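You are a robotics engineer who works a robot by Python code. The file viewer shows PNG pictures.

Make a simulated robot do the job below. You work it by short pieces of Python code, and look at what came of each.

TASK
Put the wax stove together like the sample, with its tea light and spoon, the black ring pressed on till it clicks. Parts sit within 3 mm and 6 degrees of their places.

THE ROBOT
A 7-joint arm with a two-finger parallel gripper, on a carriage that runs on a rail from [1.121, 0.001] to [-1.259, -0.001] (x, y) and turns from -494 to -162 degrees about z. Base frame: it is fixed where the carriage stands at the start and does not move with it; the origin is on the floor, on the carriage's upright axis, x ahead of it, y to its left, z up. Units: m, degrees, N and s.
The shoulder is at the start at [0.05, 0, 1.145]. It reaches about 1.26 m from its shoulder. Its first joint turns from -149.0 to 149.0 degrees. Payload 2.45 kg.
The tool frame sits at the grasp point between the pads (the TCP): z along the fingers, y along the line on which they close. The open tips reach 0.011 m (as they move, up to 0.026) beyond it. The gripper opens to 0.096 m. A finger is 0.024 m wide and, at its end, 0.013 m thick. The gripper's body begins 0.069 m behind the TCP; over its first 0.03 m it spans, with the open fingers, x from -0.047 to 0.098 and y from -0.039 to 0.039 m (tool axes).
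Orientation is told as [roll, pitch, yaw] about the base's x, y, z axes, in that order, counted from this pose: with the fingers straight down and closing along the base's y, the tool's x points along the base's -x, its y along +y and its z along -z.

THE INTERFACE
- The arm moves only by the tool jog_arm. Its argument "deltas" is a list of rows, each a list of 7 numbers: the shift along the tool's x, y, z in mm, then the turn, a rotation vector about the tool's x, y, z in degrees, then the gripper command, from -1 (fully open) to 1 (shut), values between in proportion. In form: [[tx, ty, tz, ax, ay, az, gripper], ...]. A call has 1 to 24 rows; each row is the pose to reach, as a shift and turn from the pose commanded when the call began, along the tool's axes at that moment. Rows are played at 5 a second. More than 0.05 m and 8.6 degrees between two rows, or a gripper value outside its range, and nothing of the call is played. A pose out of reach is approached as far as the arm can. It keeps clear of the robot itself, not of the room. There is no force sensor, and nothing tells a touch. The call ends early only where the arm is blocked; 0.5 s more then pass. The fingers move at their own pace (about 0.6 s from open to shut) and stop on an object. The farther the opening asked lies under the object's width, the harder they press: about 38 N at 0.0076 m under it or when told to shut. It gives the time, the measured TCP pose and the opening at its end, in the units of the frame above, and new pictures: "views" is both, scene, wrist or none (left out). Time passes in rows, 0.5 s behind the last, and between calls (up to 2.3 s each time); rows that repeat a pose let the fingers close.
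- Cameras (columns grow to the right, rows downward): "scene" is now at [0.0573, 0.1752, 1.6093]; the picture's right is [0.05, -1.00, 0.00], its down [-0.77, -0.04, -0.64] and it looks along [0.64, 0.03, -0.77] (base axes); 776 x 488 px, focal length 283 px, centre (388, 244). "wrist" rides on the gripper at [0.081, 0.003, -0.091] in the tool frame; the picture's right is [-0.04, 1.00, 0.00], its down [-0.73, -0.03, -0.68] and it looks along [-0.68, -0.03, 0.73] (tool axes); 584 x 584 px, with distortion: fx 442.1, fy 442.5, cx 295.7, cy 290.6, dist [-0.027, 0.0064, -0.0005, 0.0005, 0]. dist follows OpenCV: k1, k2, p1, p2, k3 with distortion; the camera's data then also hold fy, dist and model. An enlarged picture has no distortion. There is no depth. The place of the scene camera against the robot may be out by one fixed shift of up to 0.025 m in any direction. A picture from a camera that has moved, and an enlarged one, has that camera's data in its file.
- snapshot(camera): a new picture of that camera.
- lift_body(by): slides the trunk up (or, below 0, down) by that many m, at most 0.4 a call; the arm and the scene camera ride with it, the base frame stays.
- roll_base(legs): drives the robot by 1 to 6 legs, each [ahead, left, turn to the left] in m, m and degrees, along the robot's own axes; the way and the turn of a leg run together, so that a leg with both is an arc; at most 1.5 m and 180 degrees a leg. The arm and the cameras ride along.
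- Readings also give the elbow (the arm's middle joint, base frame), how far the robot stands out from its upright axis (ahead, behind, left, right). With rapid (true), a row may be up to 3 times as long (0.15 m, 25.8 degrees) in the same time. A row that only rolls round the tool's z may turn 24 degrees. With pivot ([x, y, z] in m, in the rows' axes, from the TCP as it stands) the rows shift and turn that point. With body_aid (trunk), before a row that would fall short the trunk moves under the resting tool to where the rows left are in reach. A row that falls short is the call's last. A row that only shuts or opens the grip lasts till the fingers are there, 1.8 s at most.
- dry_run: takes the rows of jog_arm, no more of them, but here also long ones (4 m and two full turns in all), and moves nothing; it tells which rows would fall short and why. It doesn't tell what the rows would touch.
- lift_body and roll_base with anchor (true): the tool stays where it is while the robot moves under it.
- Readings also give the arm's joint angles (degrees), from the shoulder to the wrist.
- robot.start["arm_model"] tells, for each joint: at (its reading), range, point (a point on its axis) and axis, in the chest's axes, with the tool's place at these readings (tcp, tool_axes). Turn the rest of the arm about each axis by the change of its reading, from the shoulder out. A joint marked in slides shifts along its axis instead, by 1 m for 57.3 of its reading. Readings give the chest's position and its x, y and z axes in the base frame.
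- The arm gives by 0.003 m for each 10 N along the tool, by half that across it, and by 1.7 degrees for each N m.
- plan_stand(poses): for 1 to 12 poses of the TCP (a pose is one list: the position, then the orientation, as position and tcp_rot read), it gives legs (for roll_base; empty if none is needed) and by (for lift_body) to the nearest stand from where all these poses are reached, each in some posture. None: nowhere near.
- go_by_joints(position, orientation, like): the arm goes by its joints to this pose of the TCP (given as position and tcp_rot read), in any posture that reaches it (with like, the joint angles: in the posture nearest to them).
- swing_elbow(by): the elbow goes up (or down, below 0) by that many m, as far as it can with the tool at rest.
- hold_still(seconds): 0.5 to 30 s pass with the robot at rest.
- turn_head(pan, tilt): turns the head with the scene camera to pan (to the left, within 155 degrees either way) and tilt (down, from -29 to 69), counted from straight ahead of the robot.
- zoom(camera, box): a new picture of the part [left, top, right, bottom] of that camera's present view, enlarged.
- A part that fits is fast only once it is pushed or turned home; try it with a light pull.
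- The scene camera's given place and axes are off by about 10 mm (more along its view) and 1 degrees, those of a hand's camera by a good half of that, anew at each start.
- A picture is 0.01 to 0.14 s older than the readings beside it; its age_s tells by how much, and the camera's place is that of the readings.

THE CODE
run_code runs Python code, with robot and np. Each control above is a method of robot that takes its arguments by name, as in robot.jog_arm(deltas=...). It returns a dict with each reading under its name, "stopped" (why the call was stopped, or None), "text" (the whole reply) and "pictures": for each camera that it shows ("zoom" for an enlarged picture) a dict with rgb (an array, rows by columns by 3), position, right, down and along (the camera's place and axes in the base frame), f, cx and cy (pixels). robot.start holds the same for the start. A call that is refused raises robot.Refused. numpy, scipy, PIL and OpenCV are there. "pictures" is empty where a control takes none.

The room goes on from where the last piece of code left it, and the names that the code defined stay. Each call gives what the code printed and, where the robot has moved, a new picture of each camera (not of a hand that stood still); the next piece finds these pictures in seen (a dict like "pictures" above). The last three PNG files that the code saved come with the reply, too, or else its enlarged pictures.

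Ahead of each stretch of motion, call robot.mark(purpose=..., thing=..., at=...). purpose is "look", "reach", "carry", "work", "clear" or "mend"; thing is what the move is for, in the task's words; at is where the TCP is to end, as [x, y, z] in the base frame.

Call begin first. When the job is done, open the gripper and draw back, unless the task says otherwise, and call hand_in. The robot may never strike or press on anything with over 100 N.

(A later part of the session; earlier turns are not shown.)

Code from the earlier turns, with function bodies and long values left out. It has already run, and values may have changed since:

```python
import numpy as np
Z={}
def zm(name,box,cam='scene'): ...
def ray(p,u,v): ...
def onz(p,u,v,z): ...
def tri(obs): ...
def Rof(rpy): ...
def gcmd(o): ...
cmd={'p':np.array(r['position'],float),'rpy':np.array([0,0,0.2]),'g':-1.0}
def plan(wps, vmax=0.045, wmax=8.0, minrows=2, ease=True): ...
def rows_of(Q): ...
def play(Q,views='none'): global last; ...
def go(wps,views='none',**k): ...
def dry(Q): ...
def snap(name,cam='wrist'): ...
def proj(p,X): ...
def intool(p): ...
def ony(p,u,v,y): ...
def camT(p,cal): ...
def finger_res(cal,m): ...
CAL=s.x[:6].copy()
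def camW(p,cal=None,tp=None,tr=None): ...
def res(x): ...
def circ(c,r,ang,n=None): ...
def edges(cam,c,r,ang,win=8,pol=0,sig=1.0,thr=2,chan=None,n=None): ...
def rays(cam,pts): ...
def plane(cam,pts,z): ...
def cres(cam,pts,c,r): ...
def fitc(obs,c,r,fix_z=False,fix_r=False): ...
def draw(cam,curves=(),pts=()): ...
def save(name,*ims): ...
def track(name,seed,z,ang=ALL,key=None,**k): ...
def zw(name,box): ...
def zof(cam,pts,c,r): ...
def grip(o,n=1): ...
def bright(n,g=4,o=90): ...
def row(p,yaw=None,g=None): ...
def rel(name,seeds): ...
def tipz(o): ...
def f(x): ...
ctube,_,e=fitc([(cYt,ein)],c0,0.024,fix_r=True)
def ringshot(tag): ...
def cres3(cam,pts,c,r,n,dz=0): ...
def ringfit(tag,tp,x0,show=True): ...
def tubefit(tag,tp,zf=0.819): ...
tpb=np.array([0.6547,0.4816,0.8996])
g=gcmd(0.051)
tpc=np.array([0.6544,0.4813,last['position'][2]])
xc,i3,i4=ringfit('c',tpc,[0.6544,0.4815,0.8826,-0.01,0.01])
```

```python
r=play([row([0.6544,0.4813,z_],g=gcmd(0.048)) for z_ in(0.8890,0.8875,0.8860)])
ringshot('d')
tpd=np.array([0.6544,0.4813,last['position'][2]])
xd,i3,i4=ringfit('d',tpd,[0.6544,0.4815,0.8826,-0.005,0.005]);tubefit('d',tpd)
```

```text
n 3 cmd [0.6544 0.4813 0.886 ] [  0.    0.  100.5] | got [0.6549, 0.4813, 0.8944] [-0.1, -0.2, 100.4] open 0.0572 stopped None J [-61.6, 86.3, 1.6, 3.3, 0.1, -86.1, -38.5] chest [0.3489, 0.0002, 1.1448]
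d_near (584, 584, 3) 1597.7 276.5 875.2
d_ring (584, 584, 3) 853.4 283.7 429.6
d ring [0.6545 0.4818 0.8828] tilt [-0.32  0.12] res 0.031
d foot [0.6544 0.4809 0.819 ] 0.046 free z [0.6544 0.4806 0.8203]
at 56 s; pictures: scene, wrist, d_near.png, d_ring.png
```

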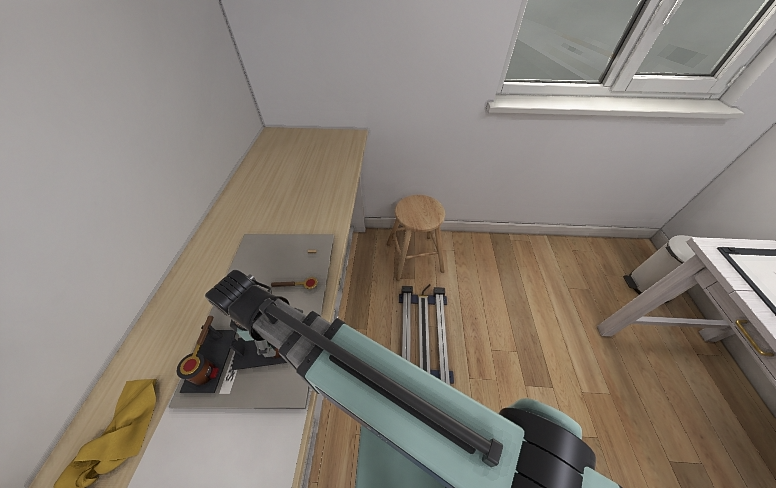

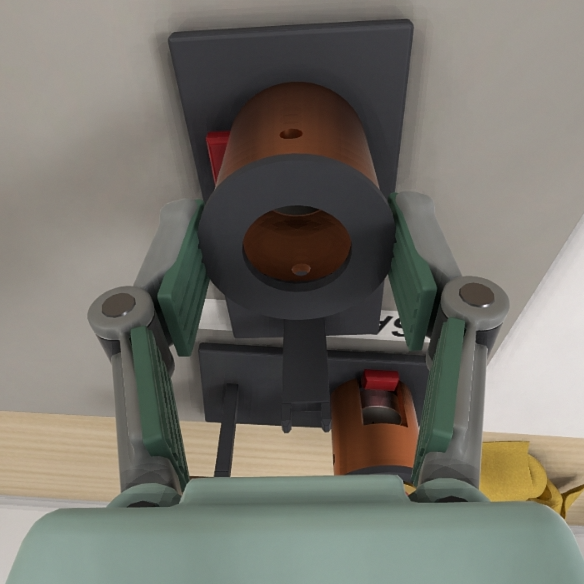

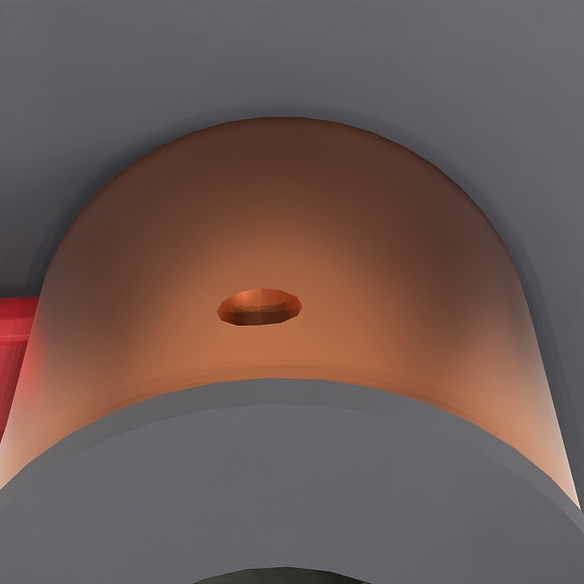

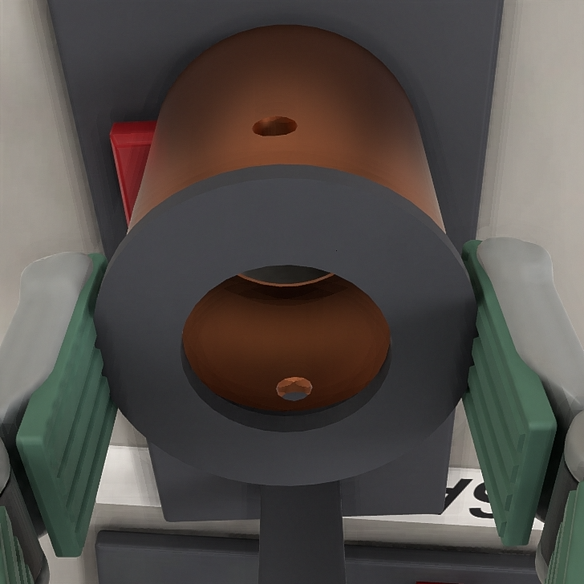

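```python
robot.mark(purpose='work',thing='black ring',at=[0.6544,0.4813,0.8975])
g=gcmd(0.054)
r=play([row([0.6544,0.4813,0.8905]),row([0.6544,0.4813,0.8944],g=g),row([0.6544,0.4813,0.8960],g=g),row([0.6544,0.4813,0.8975],g=g)])
ringshot('e')
save('chk',Z['d_ring']['rgb'],Z['e_ring']['rgb']);save('chk2',Z['d_near']['rgb'],Z['e_near']['rgb'])
```

```text
n 4 cmd [0.6544 0.4813 0.8975] [  0.    0.  100.5] | got [0.6553, 0.481, 0.8971] [0.0, 0.2, 100.3] open 0.0572 stopped None J [-61.7, 86.7, 1.6, 3.3, -0.2, -86.9, -38.4] chest [0.3481, 0.0002, 1.145]
e_near (584, 584, 3) 1597.7 276.5 875.2
e_ring (584, 584, 3) 853.4 283.7 429.6
at 57 s; pictures: scene, wrist, e_ring.png, chk.png, chk2.png
```

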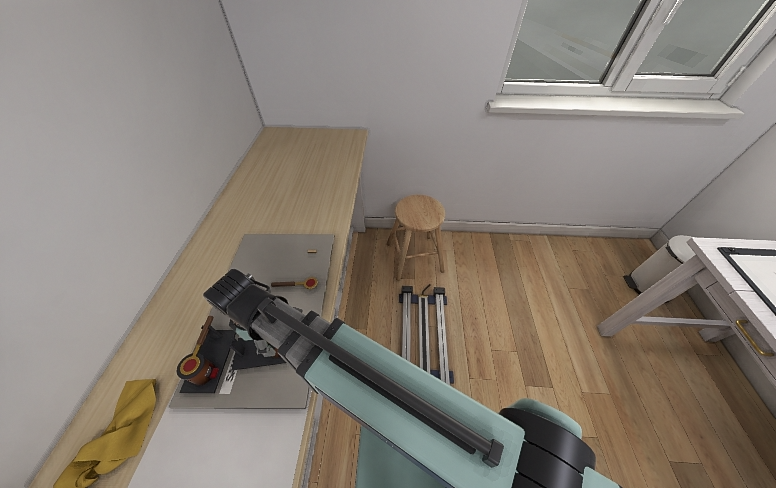

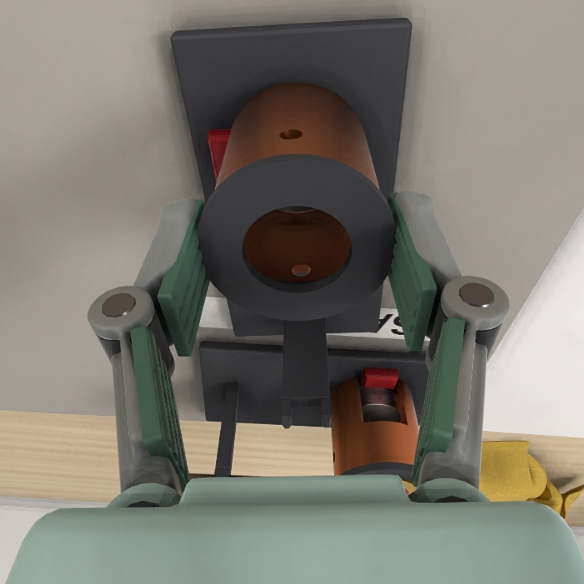

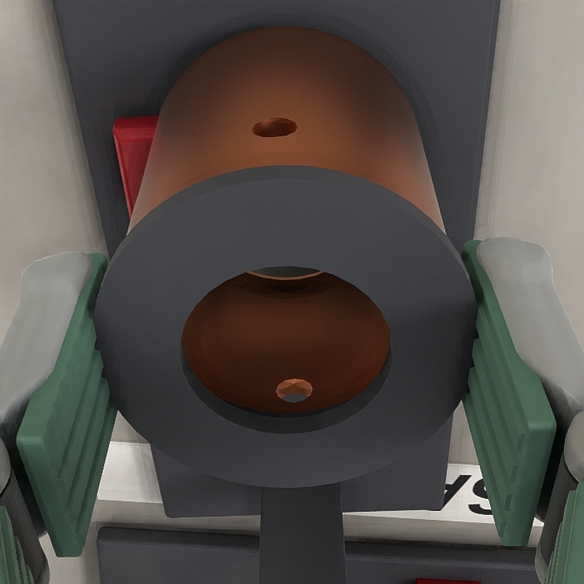

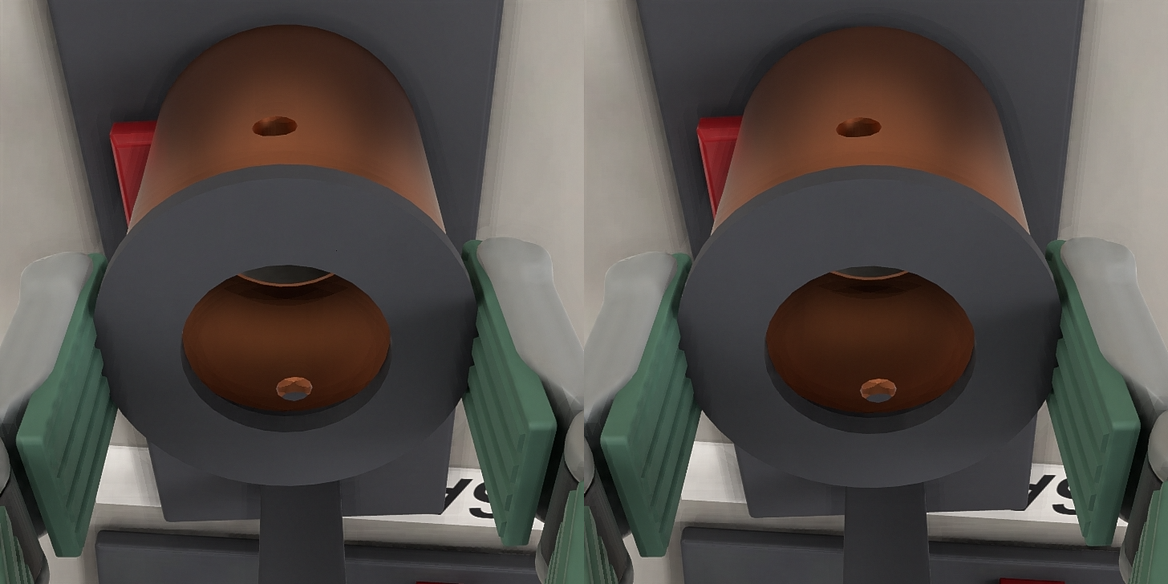

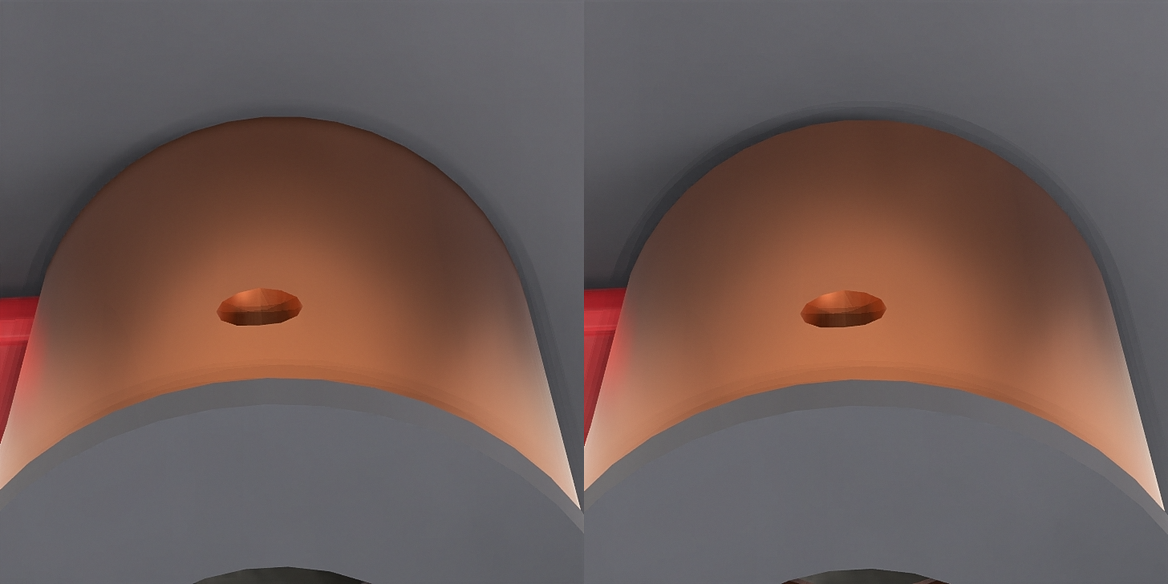

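```python
r=grip(0.0577)
ringshot('f')
save('chk',Z['e_ring']['rgb'],Z['f_ring']['rgb']);save('chk2',Z['e_near']['rgb'],Z['f_near']['rgb'])
```

```text
n 1 cmd [0.6544 0.4813 0.8975] [  0.    0.  100.5] | got [0.6548, 0.4808, 0.8991] [0.0, 0.2, 100.3] open 0.058 stopped None J [-61.7, 86.9, 1.6, 3.3, -0.2, -87.0, -38.4] chest [0.348, 0.0, 1.1451]
f_near (584, 584, 3) 1597.7 276.5 875.2
f_ring (584, 584, 3) 853.4 283.7 429.6
at 58 s; pictures: scene, wrist, f_ring.png, chk.png, chk2.png
```

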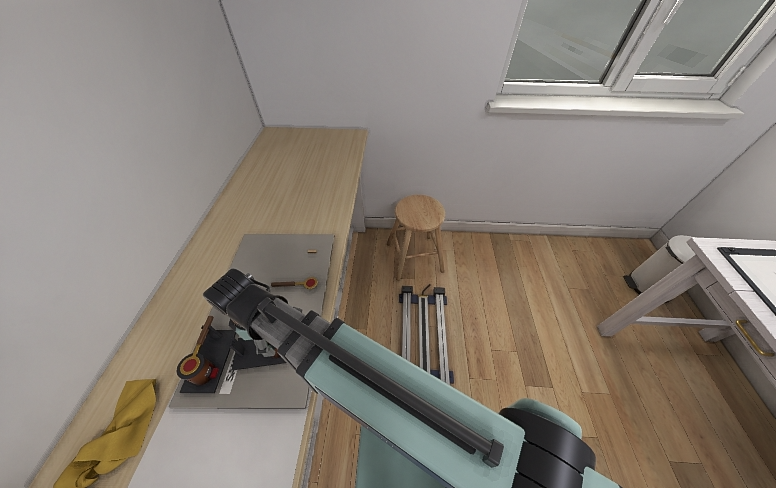

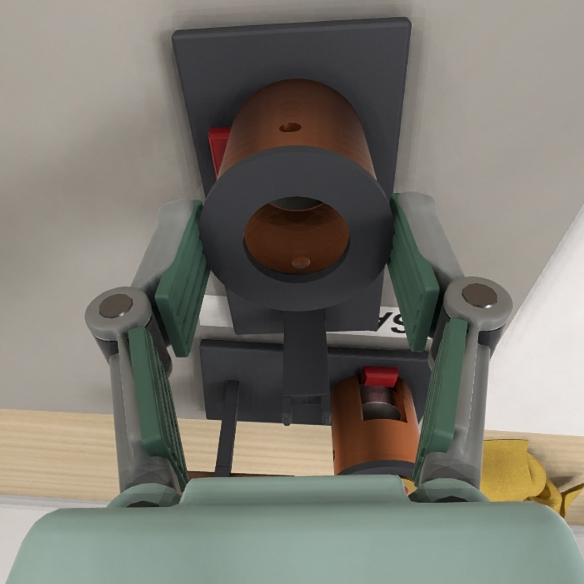

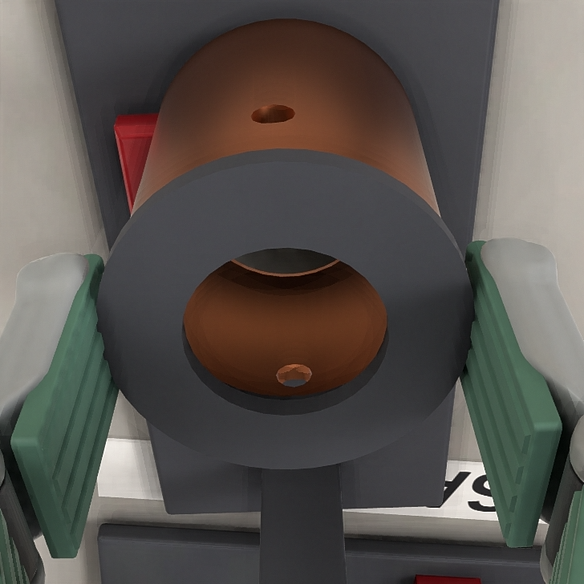

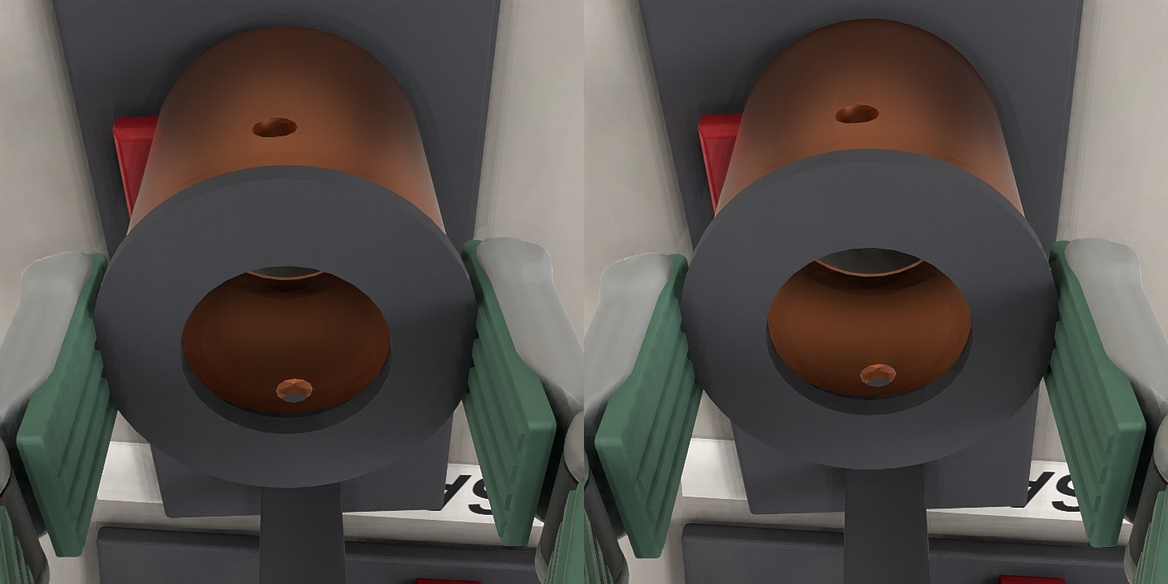

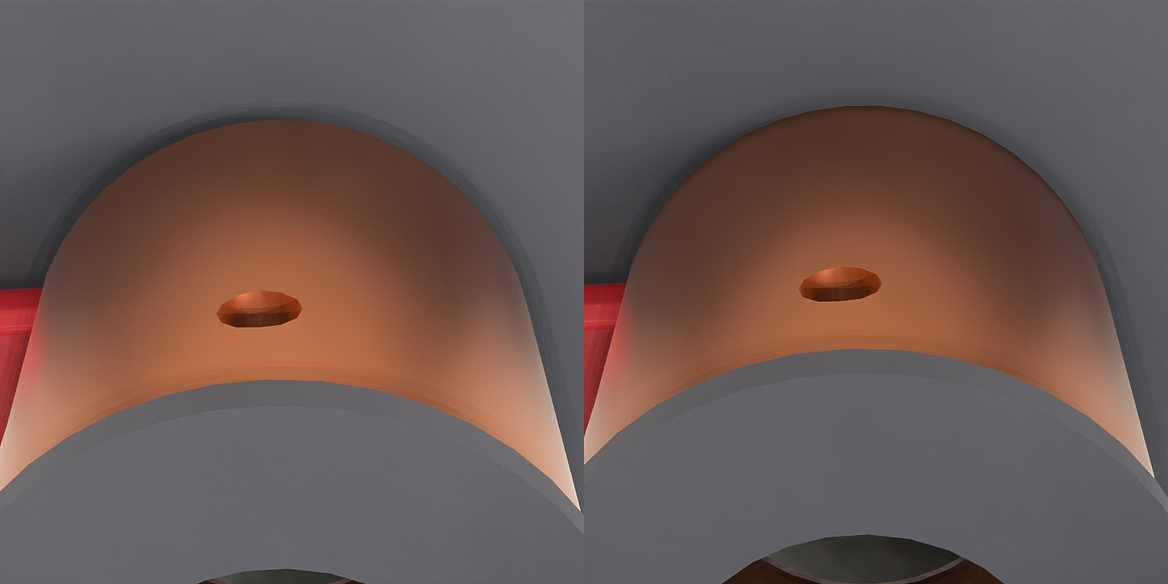

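```python
robot.mark(purpose='work',thing='black ring',at=[0.6544,0.4813,0.9055])
go_=gcmd(0.063);g=gcmd(0.0553)
r=play([row([0.6544,0.4813,0.8975],g=go_),row([0.6544,0.4813,0.9025],g=go_),row([0.6544,0.4813,0.9025],g=go_),row([0.6544,0.4813,0.9025],g=g),row([0.6544,0.4813,0.9040],g=g),row([0.6544,0.4813,0.9055],g=g)])
ringshot('g')
tpg=cmd['p'].copy()
xg,i3,i4=ringfit('g',tpg,[0.6544,0.4815,0.8858,0,0]);tubefit('g',tpg,0.822)
save('chk',Z['f_ring']['rgb'],Z['g_ring']['rgb']);save('chk2',Z['f_near']['rgb'],Z['g_near']['rgb'])
```

```text
n 6 cmd [0.6544 0.4813 0.9055] [  0.    0.  100.5] | got [0.6542, 0.4808, 0.905] [-0.1, 0.2, 100.3] open 0.0576 stopped None J [-61.7, 87.5, 1.6, 3.3, -0.2, -87.6, -38.4] chest [0.3481, 0.0001, 1.1451]
g_near (584, 584, 3) 1597.7 276.5 875.2
g_ring (584, 584, 3) 853.4 283.7 429.6
g ring [0.6545 0.4816 0.8852] tilt [0.07 0.15] res 0.027
g foot [0.6544 0.481  0.822 ] 0.025 free z [0.6544 0.4809 0.8222]
at 60 s; pictures: scene, wrist, g_ring.png, chk.png, chk2.png
```

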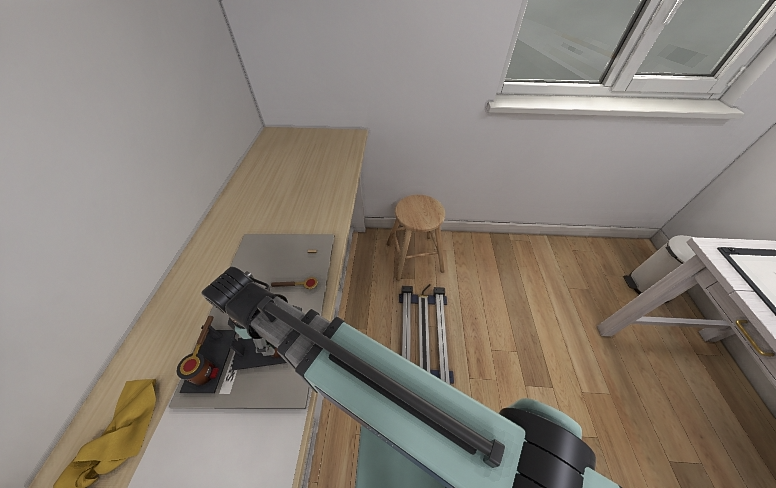

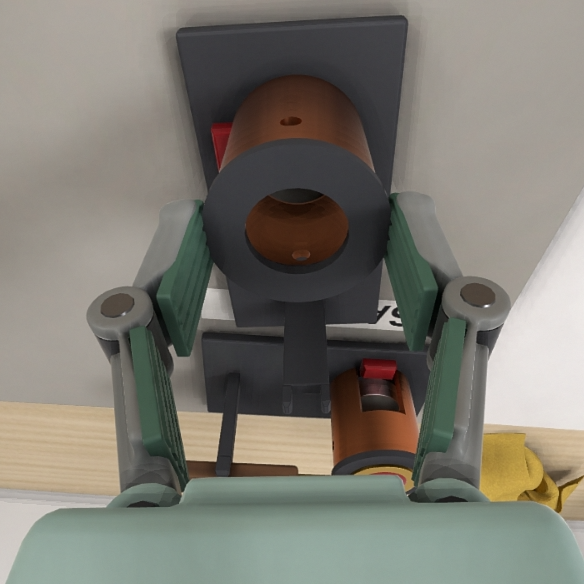

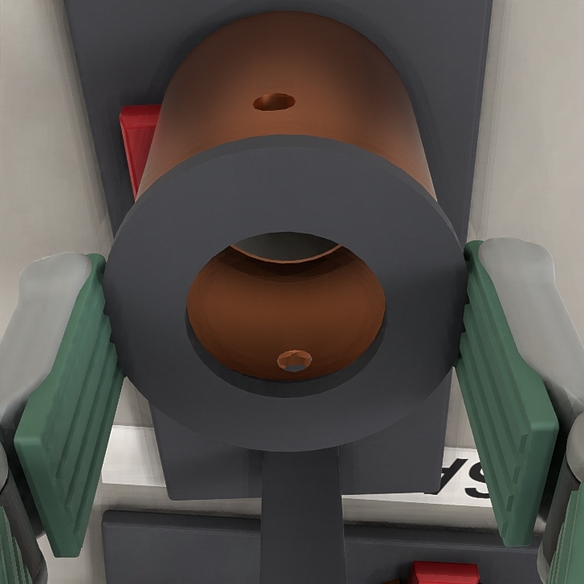

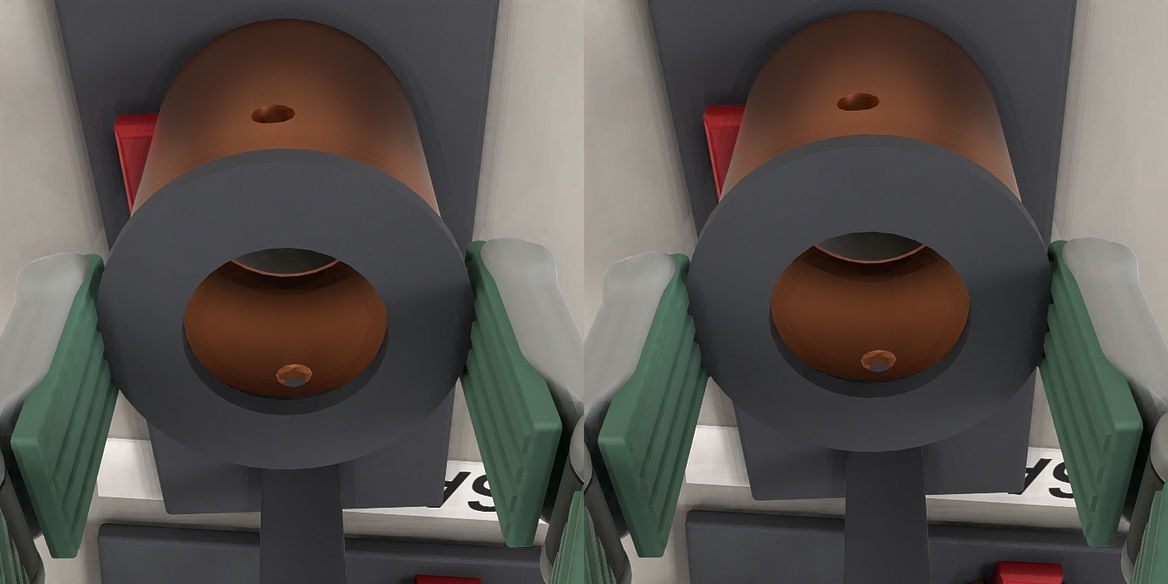

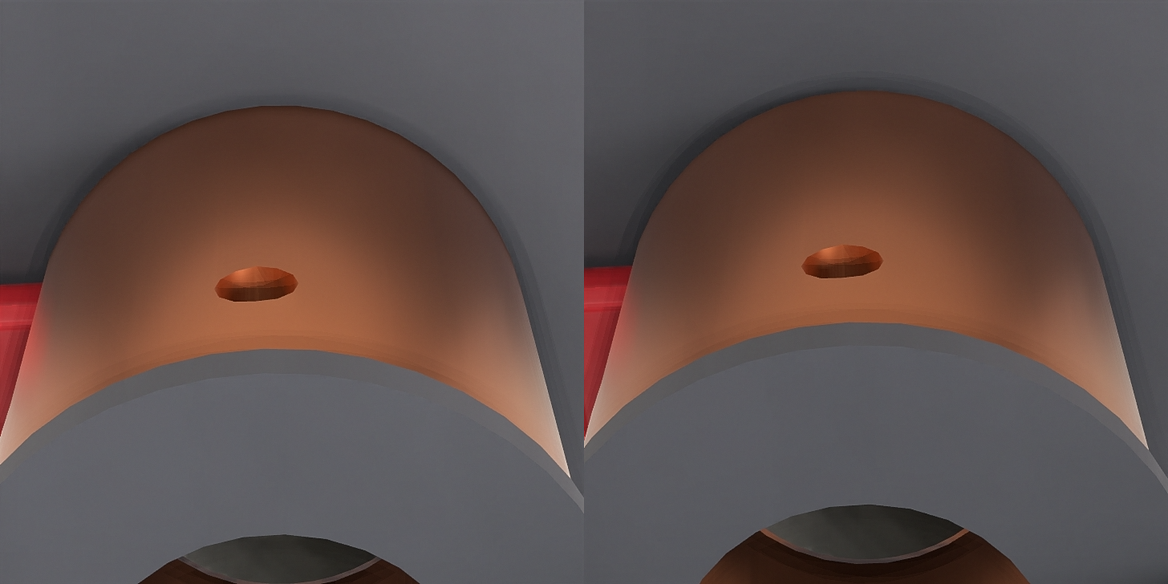

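```python
zw('g_fork',[265,355,345,435])
cA=camW(Z['A_spoon']);cG=camW(Z['G_spoon'])
for z_ in(0.821,0.824):
    print('A',plane(cA,[(296,131),(284,326),(267,549)],z_))
cf=camW(Z['Y_fork'])
for z_ in(0.876,0.879):
    w=plane(cf,[(199,293),(395,287),(204,354),(396,349)],z_);print(w,np.linalg.norm(w[0]-w[1]),w.mean(0),np.linalg.norm(w.mean(0)[:2]-ctube[:2]),np.degrees(np.arctan2(*(w.mean(0)[:2]-ctube[:2])[::-1])))
save('chk',bright('Y_fork',3,60),bright('g_fork',3,60));save('chk2',Z['G_spoon']['rgb'],Z['A_spoon']['rgb'])
```

```text
g_fork (584, 584, 3) 3210.3 224.5 -467.5
A [[0.8573 0.4397 0.821 ]
 [0.853  0.4885 0.821 ]
 [0.8476 0.5612 0.821 ]]
A [[0.8572 0.4388 0.824 ]
 [0.8529 0.4872 0.824 ]
 [0.8476 0.5591 0.824 ]]
[[0.6442 0.5718 0.876 ]
 [0.6307 0.5692 0.876 ]
 [0.6429 0.5786 0.876 ]
 [0.6294 0.576  0.876 ]] 0.013708196623420337 [0.6368 0.5739 0.876 ] 0.0944582395573595 100.54447474065519
[[0.6447 0.5682 0.879 ]
 [0.6315 0.5656 0.879 ]
 [0.6434 0.5748 0.879 ]
 [0.6302 0.5723 0.879 ]] 0.013421945364745285 [0.6374 0.5702 0.879 ] 0.09071104487088902 100.56846120957303
at 60 s; pictures: g_fork.png, chk.png, chk2.png
```

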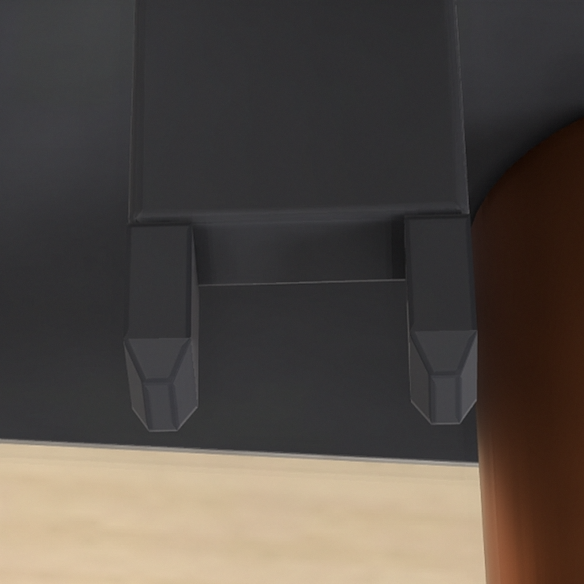

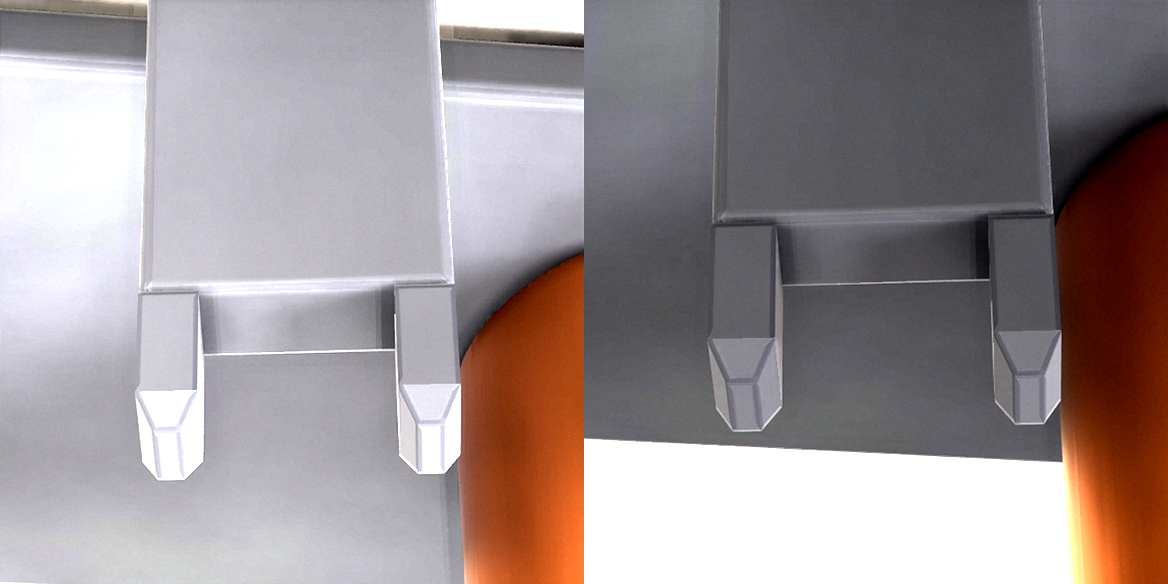

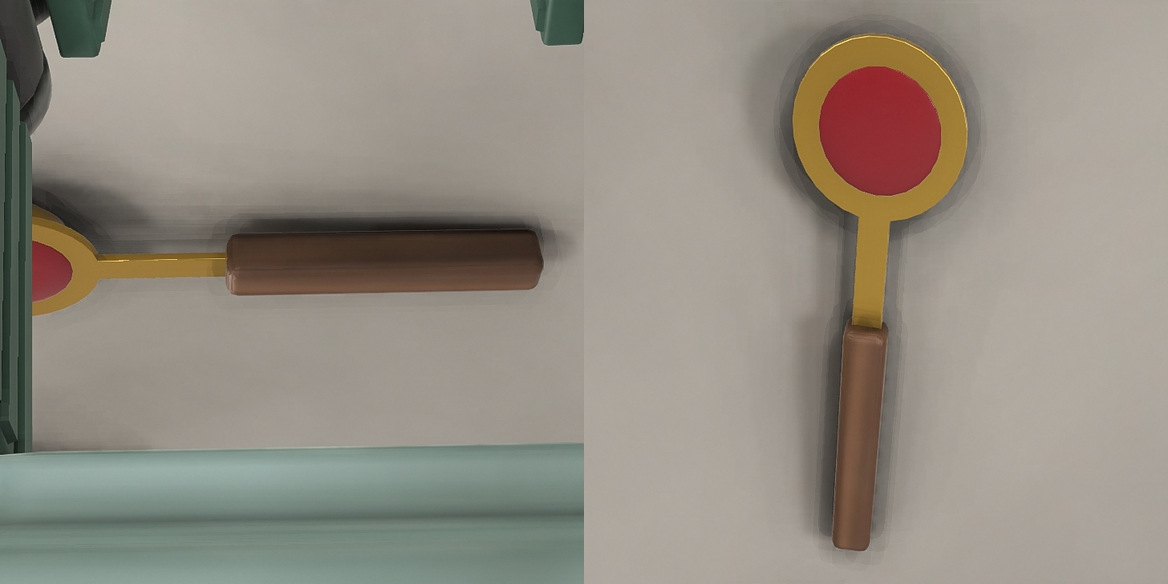

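```python
a0=plane(cA,[(284,335)],0.8225)[0];a1=plane(cA,[(267,545)],0.818)[0];u=(a1-a0)[:2];u/=np.linalg.norm(u);nrm_=np.array([u[1],-u[0],0]);print('dir',np.degrees(np.arctan2(u[1],u[0])))
def onplane(cam,pts,p0,n):
    d=rays(cam,pts);return cam['position']+d*(((p0-cam['position'])@n)/(d@n))[:,None]
for off,pts in[(0.0052,[(240,295),(530,289)]),(-0.0052,[(240,234),(530,230)]),(0.004,[(100,278),(224,276)])]:
    w=onplane(cG,pts,a0+off*nrm_,nrm_);print(w,np.degrees(np.arctan2(w[0,2]-w[1,2],np.linalg.norm((w[0]-w[1])[:2]))))
robot.mark(purpose='clear',thing='black ring',at=[0.6544,0.4813,0.93])
r=play([row([0.6544,0.4813,0.9038]),row([0.6544,0.4813,0.9024]),row([0.6544,0.4813,0.9024],g=gcmd(0.072))])
robot.mark(purpose='reach',thing='spoon',at=[0.852,0.5035,0.841])
r=go([([0.657,0.4815,0.926],100.5,gcmd(0.072)),([0.75,0.491,0.942],[0,2,97.5],gcmd(0.05)),([0.84,0.502,0.912],[0,3.8,95],gcmd(0.034)),([0.852,0.5060,0.880],[0,4,94.5],gcmd(0.032))])
zw('h_sp',[170,0,430,260]);zw('h_sp2',[200,130,400,330])
zm('h_stove',[245,305,305,370])
```

```text
dir 93.81131699432493
[[0.8576 0.4929 0.8235]
 [0.8531 0.5615 0.8189]] 3.8571737715800847
[[0.8473 0.4914 0.8139]
 [0.8427 0.56   0.8094]] 3.7136067251287184
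[[0.8586 0.4603 0.8213]
 [0.8567 0.4889 0.8195]] 3.661211818376135
n 3 cmd [0.6544 0.4813 0.9024] [  0.    0.  100.5] | got [0.6542, 0.4799, 0.9027] [-0.1, 0.2, 100.3] open 0.0723 stopped None J [-61.7, 87.3, 1.6, 3.3, -0.2, -87.4, -38.4] chest [0.348, 0.0, 1.1452]
n 8 cmd [0.852 0.506 0.88 ] [ 0.   4.  94.5] | got [0.8515, 0.5048, 0.8801] [0.1, 4.0, 94.3] open 0.0321 stopped None J [-48.7, 85.9, 5.8, 7.4, -2.8, -88.7, -45.4] chest [0.348, 0.0, 1.1451]
h_sp (584, 584, 3) 981.0 282.5 651.8
h_sp2 (584, 584, 3) 1285.8 279.5 468.8
h_stove (488, 776, 3) 2125.5 1236.4 -458.0
at 63 s; pictures: scene, wrist, h_sp.png, h_sp2.png, h_stove.png
```

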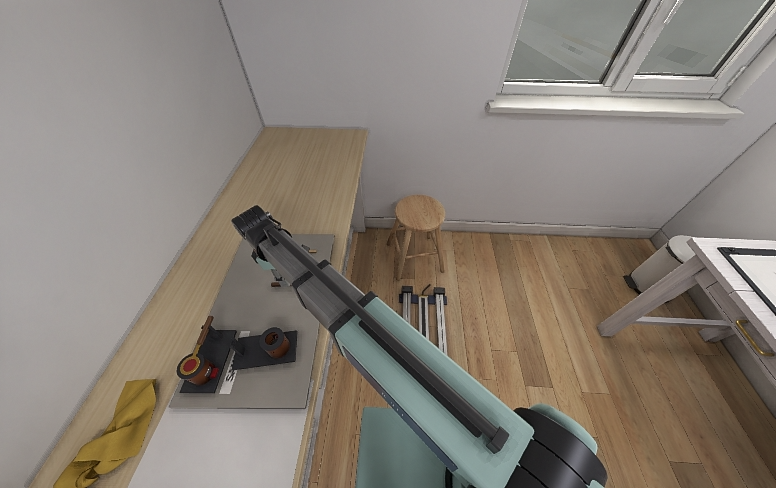

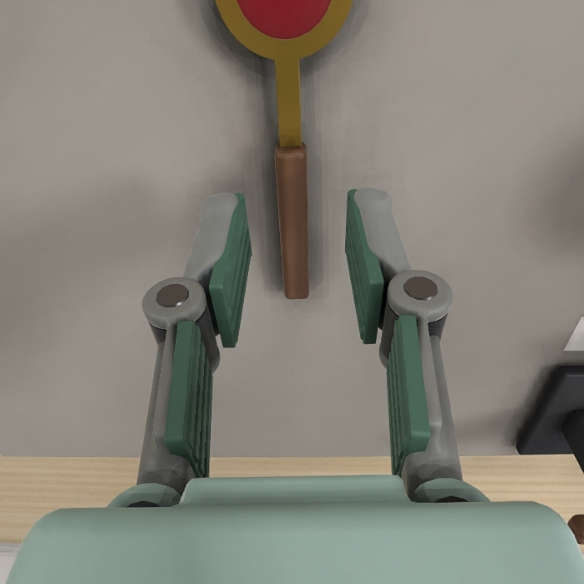

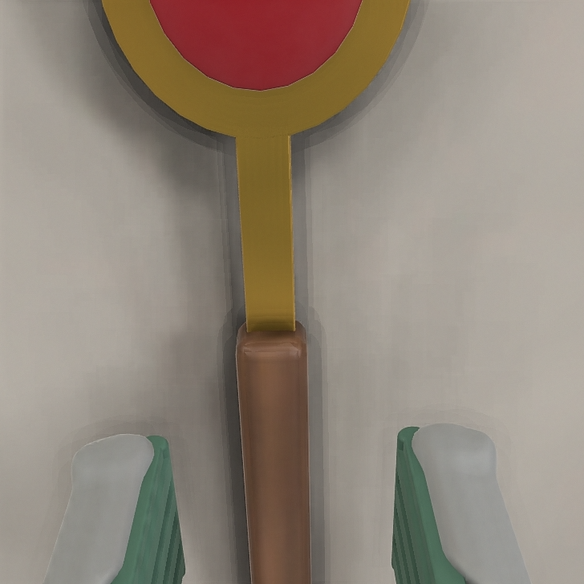

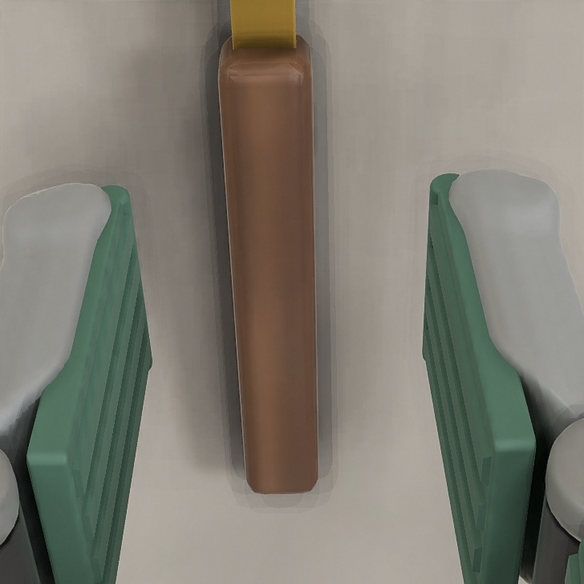

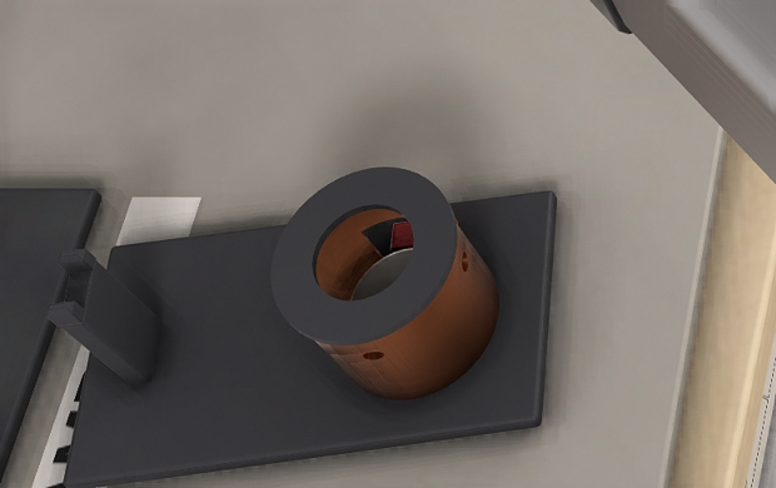

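```python
# size of the bowl from the two scene views
sb=[track('s_body',[(340,378),(387,341),(435,368),(387,407),(420,348)],0.8518,key='fl',ang=np.r_[np.arange(-150,70,5.)],pol=0,chan=[1,0,-1],thr=1),
    track('t_spoon',[(497,235),(590,147),(660,200),(560,287),(530,172)],0.8518,key='fl',ang=np.r_[np.arange(-100,70,5.)],pol=0,chan=[1,0,-1],thr=1)]
print(fitc(sb,[0.8624,0.4437,0.8518],0.021))
def toolfit(name,seeds,R_,z0,ang,**k):
    c_=camT(Z[name],CAL);c0,_,_=fitc([(c_,seeds)],[0.06,0,z0],R_,fix_r=True)
    for w in(5,3):
        p=edges(c_,c0,R_,ang,win=w,**k);c0,_,e=fitc([(c_,p)],c0,R_,fix_r=True)
    return c0,e,p
fl=[(103,0),(125,65),(180,118),(236,136),(289,135),(350,105),(395,50),(408,0)]
for R_ in(0.0205,0.021):
    cb_,e,p=toolfit('h_sp',fl,R_,0.06,np.r_[np.arange(95,165,3.),np.arange(195,265,3.)],pol=0,chan=[1,0,-1],thr=1);print(R_,cb_,e)
ch=camT(Z['h_sp2'],CAL)
for z_ in(0.056,0.058):
    w=plane(ch,[(219,70),(312,70),(246,478),(317,478)],z_);print(w,np.degrees(np.arctan2(w[2:,1].mean()-w[:2,1].mean(),w[:2,0].mean()-w[2:,0].mean())))
print(plane(camT(Z['h_sp'],CAL),[(247,332),(295,330),(237,140),(289,138)],0.061))
Rt_=Rof(cmd['rpy']);print('board under TCP at tool z',(cmd['p'][2]-0.8095)/np.cos(np.radians(4)))
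```

```text
s_body fl [0.8624 0.4433 0.8518] 0.02063 0.232 44
t_spoon fl [0.863  0.4433 0.8518] 0.02031 0.049 34
(array([0.8632, 0.4435, 0.8512]), np.float64(0.020504893088593205), np.float64(0.131481074230555))
0.0205 [ 0.0608 -0.0016  0.0578] 0.03136885053038781
0.021 [ 0.0603 -0.0017  0.0615] 0.03213653715602657
[[ 0.0099 -0.0075  0.056 ]
 [ 0.0094  0.004   0.056 ]
 [-0.0598 -0.0082  0.056 ]
 [-0.0602  0.0032  0.056 ]] -0.5546972261072729
[[ 0.0089 -0.0077  0.058 ]
 [ 0.0084  0.004   0.058 ]
 [-0.0617 -0.0083  0.058 ]
 [-0.0621  0.0032  0.058 ]] -0.5546972261072721
[[ 0.0101 -0.0059  0.061 ]
 [ 0.0101  0.002   0.061 ]
 [ 0.0393 -0.0055  0.061 ]
 [ 0.0393  0.0021  0.061 ]]
board under TCP at tool z 0.07067215381472265
at 63 s; pictures: none, as the robot has not moved
```

```python
gp=cmd['p']+Rof(cmd['rpy'])@np.array([-0.003,-0.002,0.0382]);print(gp)
rp=[0,3.8,93.95]
robot.mark(purpose='reach',thing='spoon',at=gp.tolist())
Q=plan([(gp,rp,gcmd(0.022))],vmax=0.018)
r=play(np.vstack([Q,row(gp,rp,gcmd(0.015)),row(gp,rp,gcmd(0.0065))]))
zw('i_sp',[170,0,430,260])
```

```text
[0.854  0.5065 0.8417]
n 7 cmd [0.854  0.5065 0.8417] [ 0.    3.8  93.95] | got [0.8547, 0.5066, 0.8417] [0.0, 3.9, 93.8] open 0.0119 stopped None J [-48.6, 82.8, 6.0, 7.6, -2.8, -85.7, -44.8] chest [0.348, 0.0, 1.1451]
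i_sp (584, 584, 3) 981.0 282.5 651.8
at 66 s; pictures: scene, wrist, i_sp.png
```

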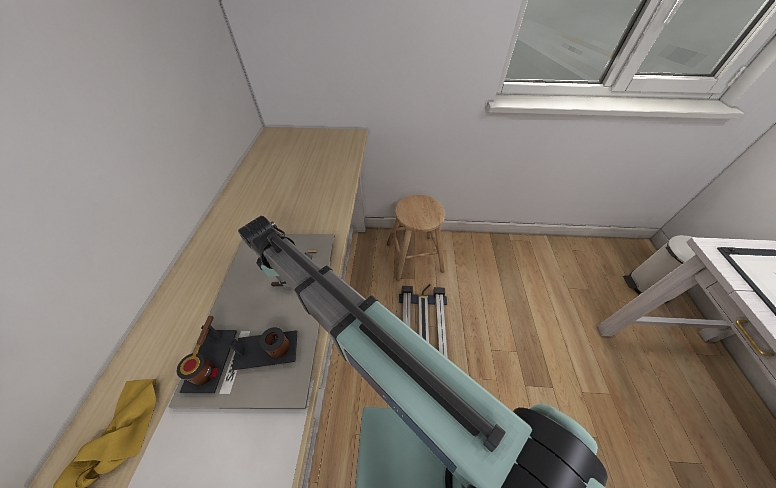

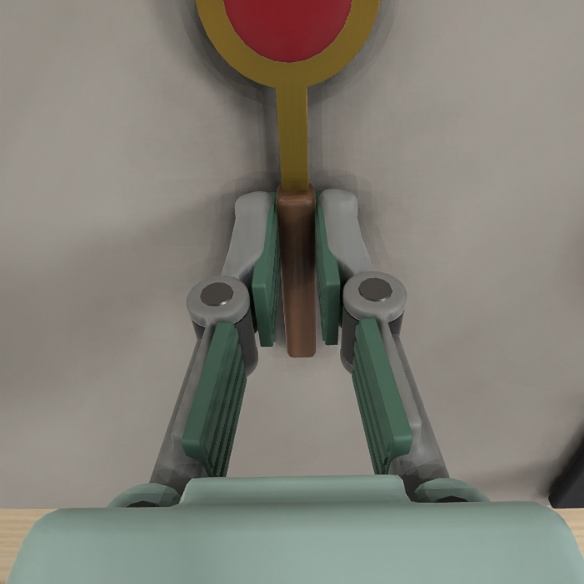

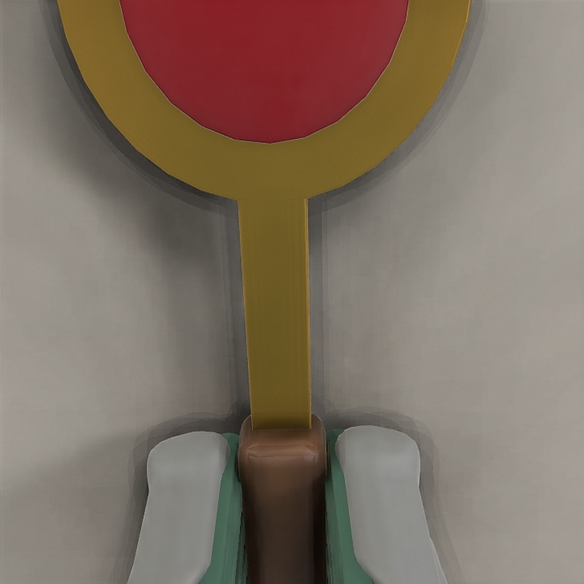

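```python
fl=[(57,0),(90,95),(160,170),(238,200),(307,198),(390,152),(450,70),(471,0)]
ANG=np.r_[np.arange(92,165,3.),np.arange(195,268,3.)]
for R_ in(0.0205,0.0208,0.021):
    bt,e,p=toolfit('i_sp',fl,R_,0.021,ANG,pol=0,chan=[1,0,-1],thr=1);print(R_,bt,e)
bt,e,p=toolfit('i_sp',fl,0.0208,0.021,ANG,pol=0,chan=[1,0,-1],thr=1)
RING=np.array([0.6544,0.4815,0.8827])
Rp=Rof([0,0,100.55]);tp_=RING+[0,0,0.002]-Rp@bt;print(tp_)
robot.mark(purpose='carry',thing='spoon',at=tp_.tolist())
r=go([([0.850,0.508,0.875],[0,3.2,94.3],None),([0.78,0.522,0.938],[0,1.2,97.5],None),([0.665,0.541,0.948],[0,0,100.3],None),([tp_[0],tp_[1],0.926],[0,0,100.55],None)],vmax=0.04)
zw('j_sp',[150,0,450,300]);zw('j_fork',[240,240,360,380])
zm('j_scene',[225,315,305,370])
```

```text
0.0205 [0.0645 0.0003 0.0209] 0.024438848022485457
0.0208 [0.0642 0.0002 0.0225] 0.02478435928455168
0.021 [0.064  0.0002 0.0236] 0.02502444104389434
[0.6429 0.5447 0.9072]
n 10 cmd [0.6429 0.5447 0.926 ] [  0.     0.   100.55] | got [0.6423, 0.5445, 0.9261] [0.1, -0.2, 100.5] open 0.0119 stopped None J [-65.5, 89.8, 3.2, 4.6, 0.1, -89.8, -34.9] chest [0.348, 0.0, 1.1451]
j_sp (584, 584, 3) 849.8 283.9 565.4
j_fork (584, 584, 3) 1843.8 274.1 210.8
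j_scene (488, 776, 3) 2511.9 1479.3 -630.0
at 69 s; pictures: scene, wrist, j_sp.png, j_fork.png, j_scene.png
```

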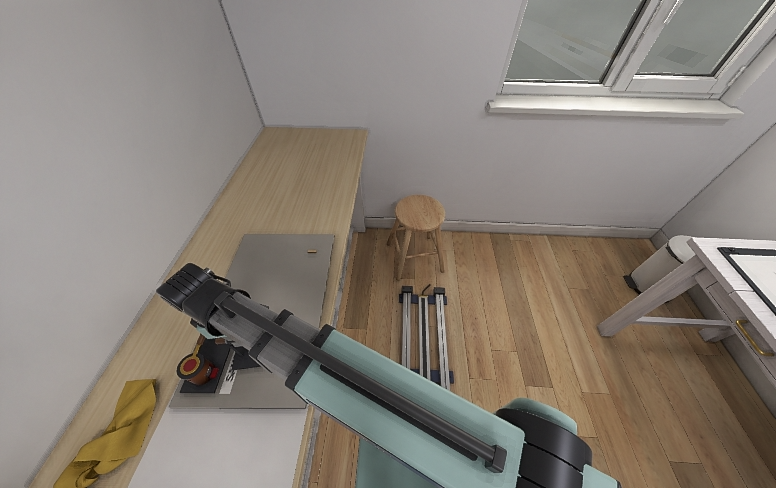

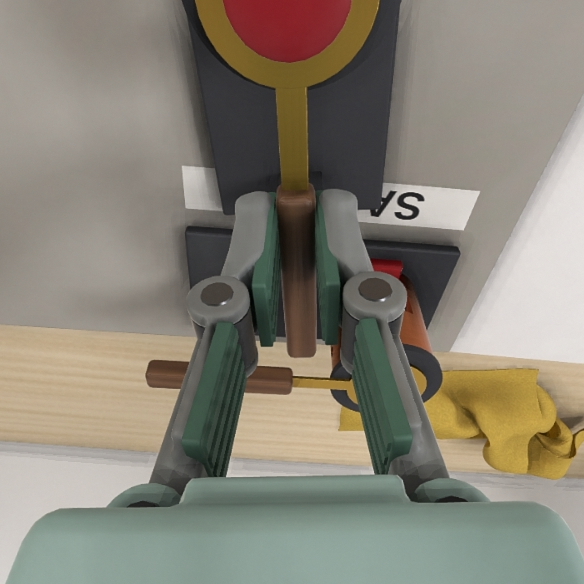

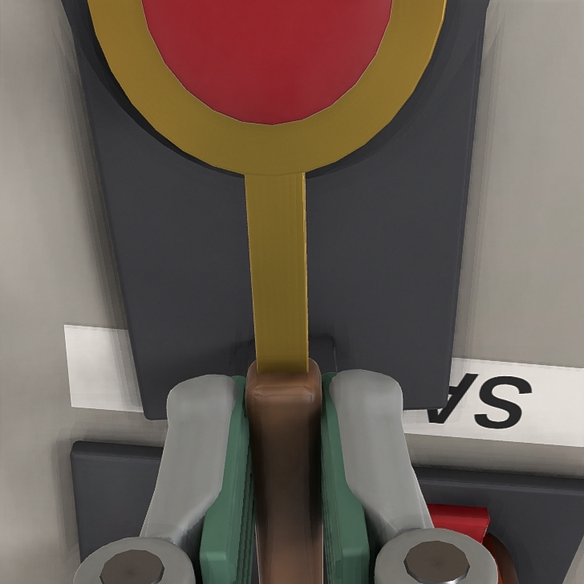

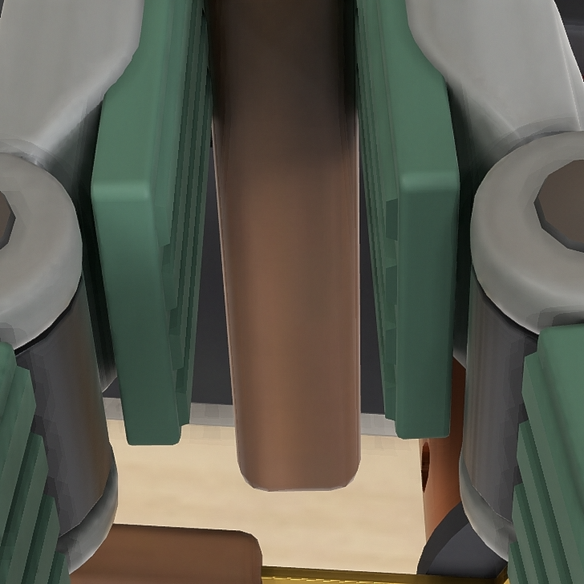

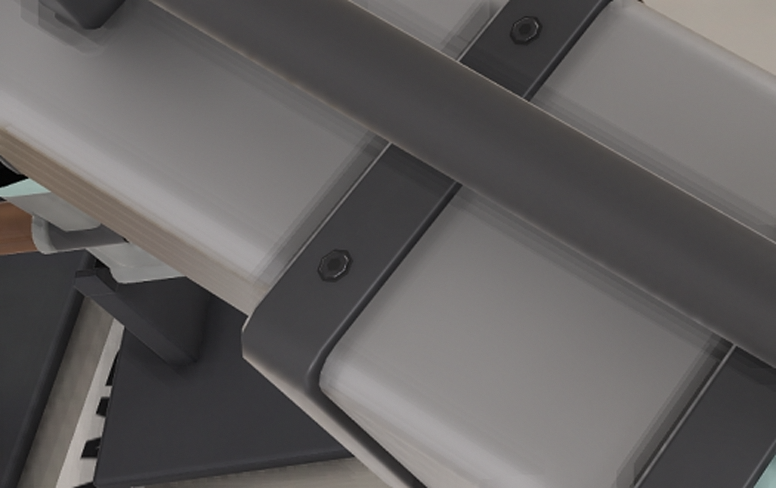

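```python
zw('j_bowl',[170,0,410,120]);zw('j_foot',[255,155,335,235])
cj=camW(Z['j_sp'])
c0,_,e=fitc([(cj,[(62,5),(90,75),(150,140),(215,174),(400,122),(455,62),(483,5)])],RING,0.0299,fix_r=True,fix_z=True);print(c0,e)
for w in(5,3):
    er=edges(cj,c0,0.0299,np.r_[np.arange(25,85,2.),np.arange(128,178,2.)],win=w,pol=1,thr=0.3);c0,_,e=fitc([(cj,er)],c0,0.0299,fix_r=True,fix_z=True)
print('ring',c0,e,len(er))
bt2,e,p=toolfit('j_sp',[(88,0),(120,85),(180,150),(245,173),(304,172),(380,132),(428,65),(446,0)],0.0208,0.022,ANG,pol=0,chan=[1,0,-1],thr=1);print(bt2)
bw=cmd['p']+Rof(cmd['rpy'])@bt2;print('bowl',bw,(c0-bw)*1000)
q=dict(cj);q['rgb']=bright('j_sp',3,60)
ch=camT(Z['j_fork'],CAL);print(plane(ch,[(237,440),(360,440),(217,150),(359,150)],0.0195))
save('chk',draw(q,pts=[er]),bright('j_foot',3,60))
```

```text
j_bowl (584, 584, 3) 1063.5 306.2 731.9
j_foot (584, 584, 3) 3220.3 297.1 988.9
[0.6549 0.4802 0.8827] 0.18497873460469536
ring [0.6545 0.4798 0.8827] 0.133354219670246 33
[0.0642 0.0001 0.0225]
bowl [0.6545 0.4815 0.9035] [ -0.0621  -1.7448 -20.8429]
[[-0.0535 -0.0061  0.0195]
 [-0.054   0.0056  0.0195]
 [-0.0168 -0.0058  0.0195]
 [-0.0172  0.0058  0.0195]]
at 69 s; pictures: j_bowl.png, j_foot.png, chk.png
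```

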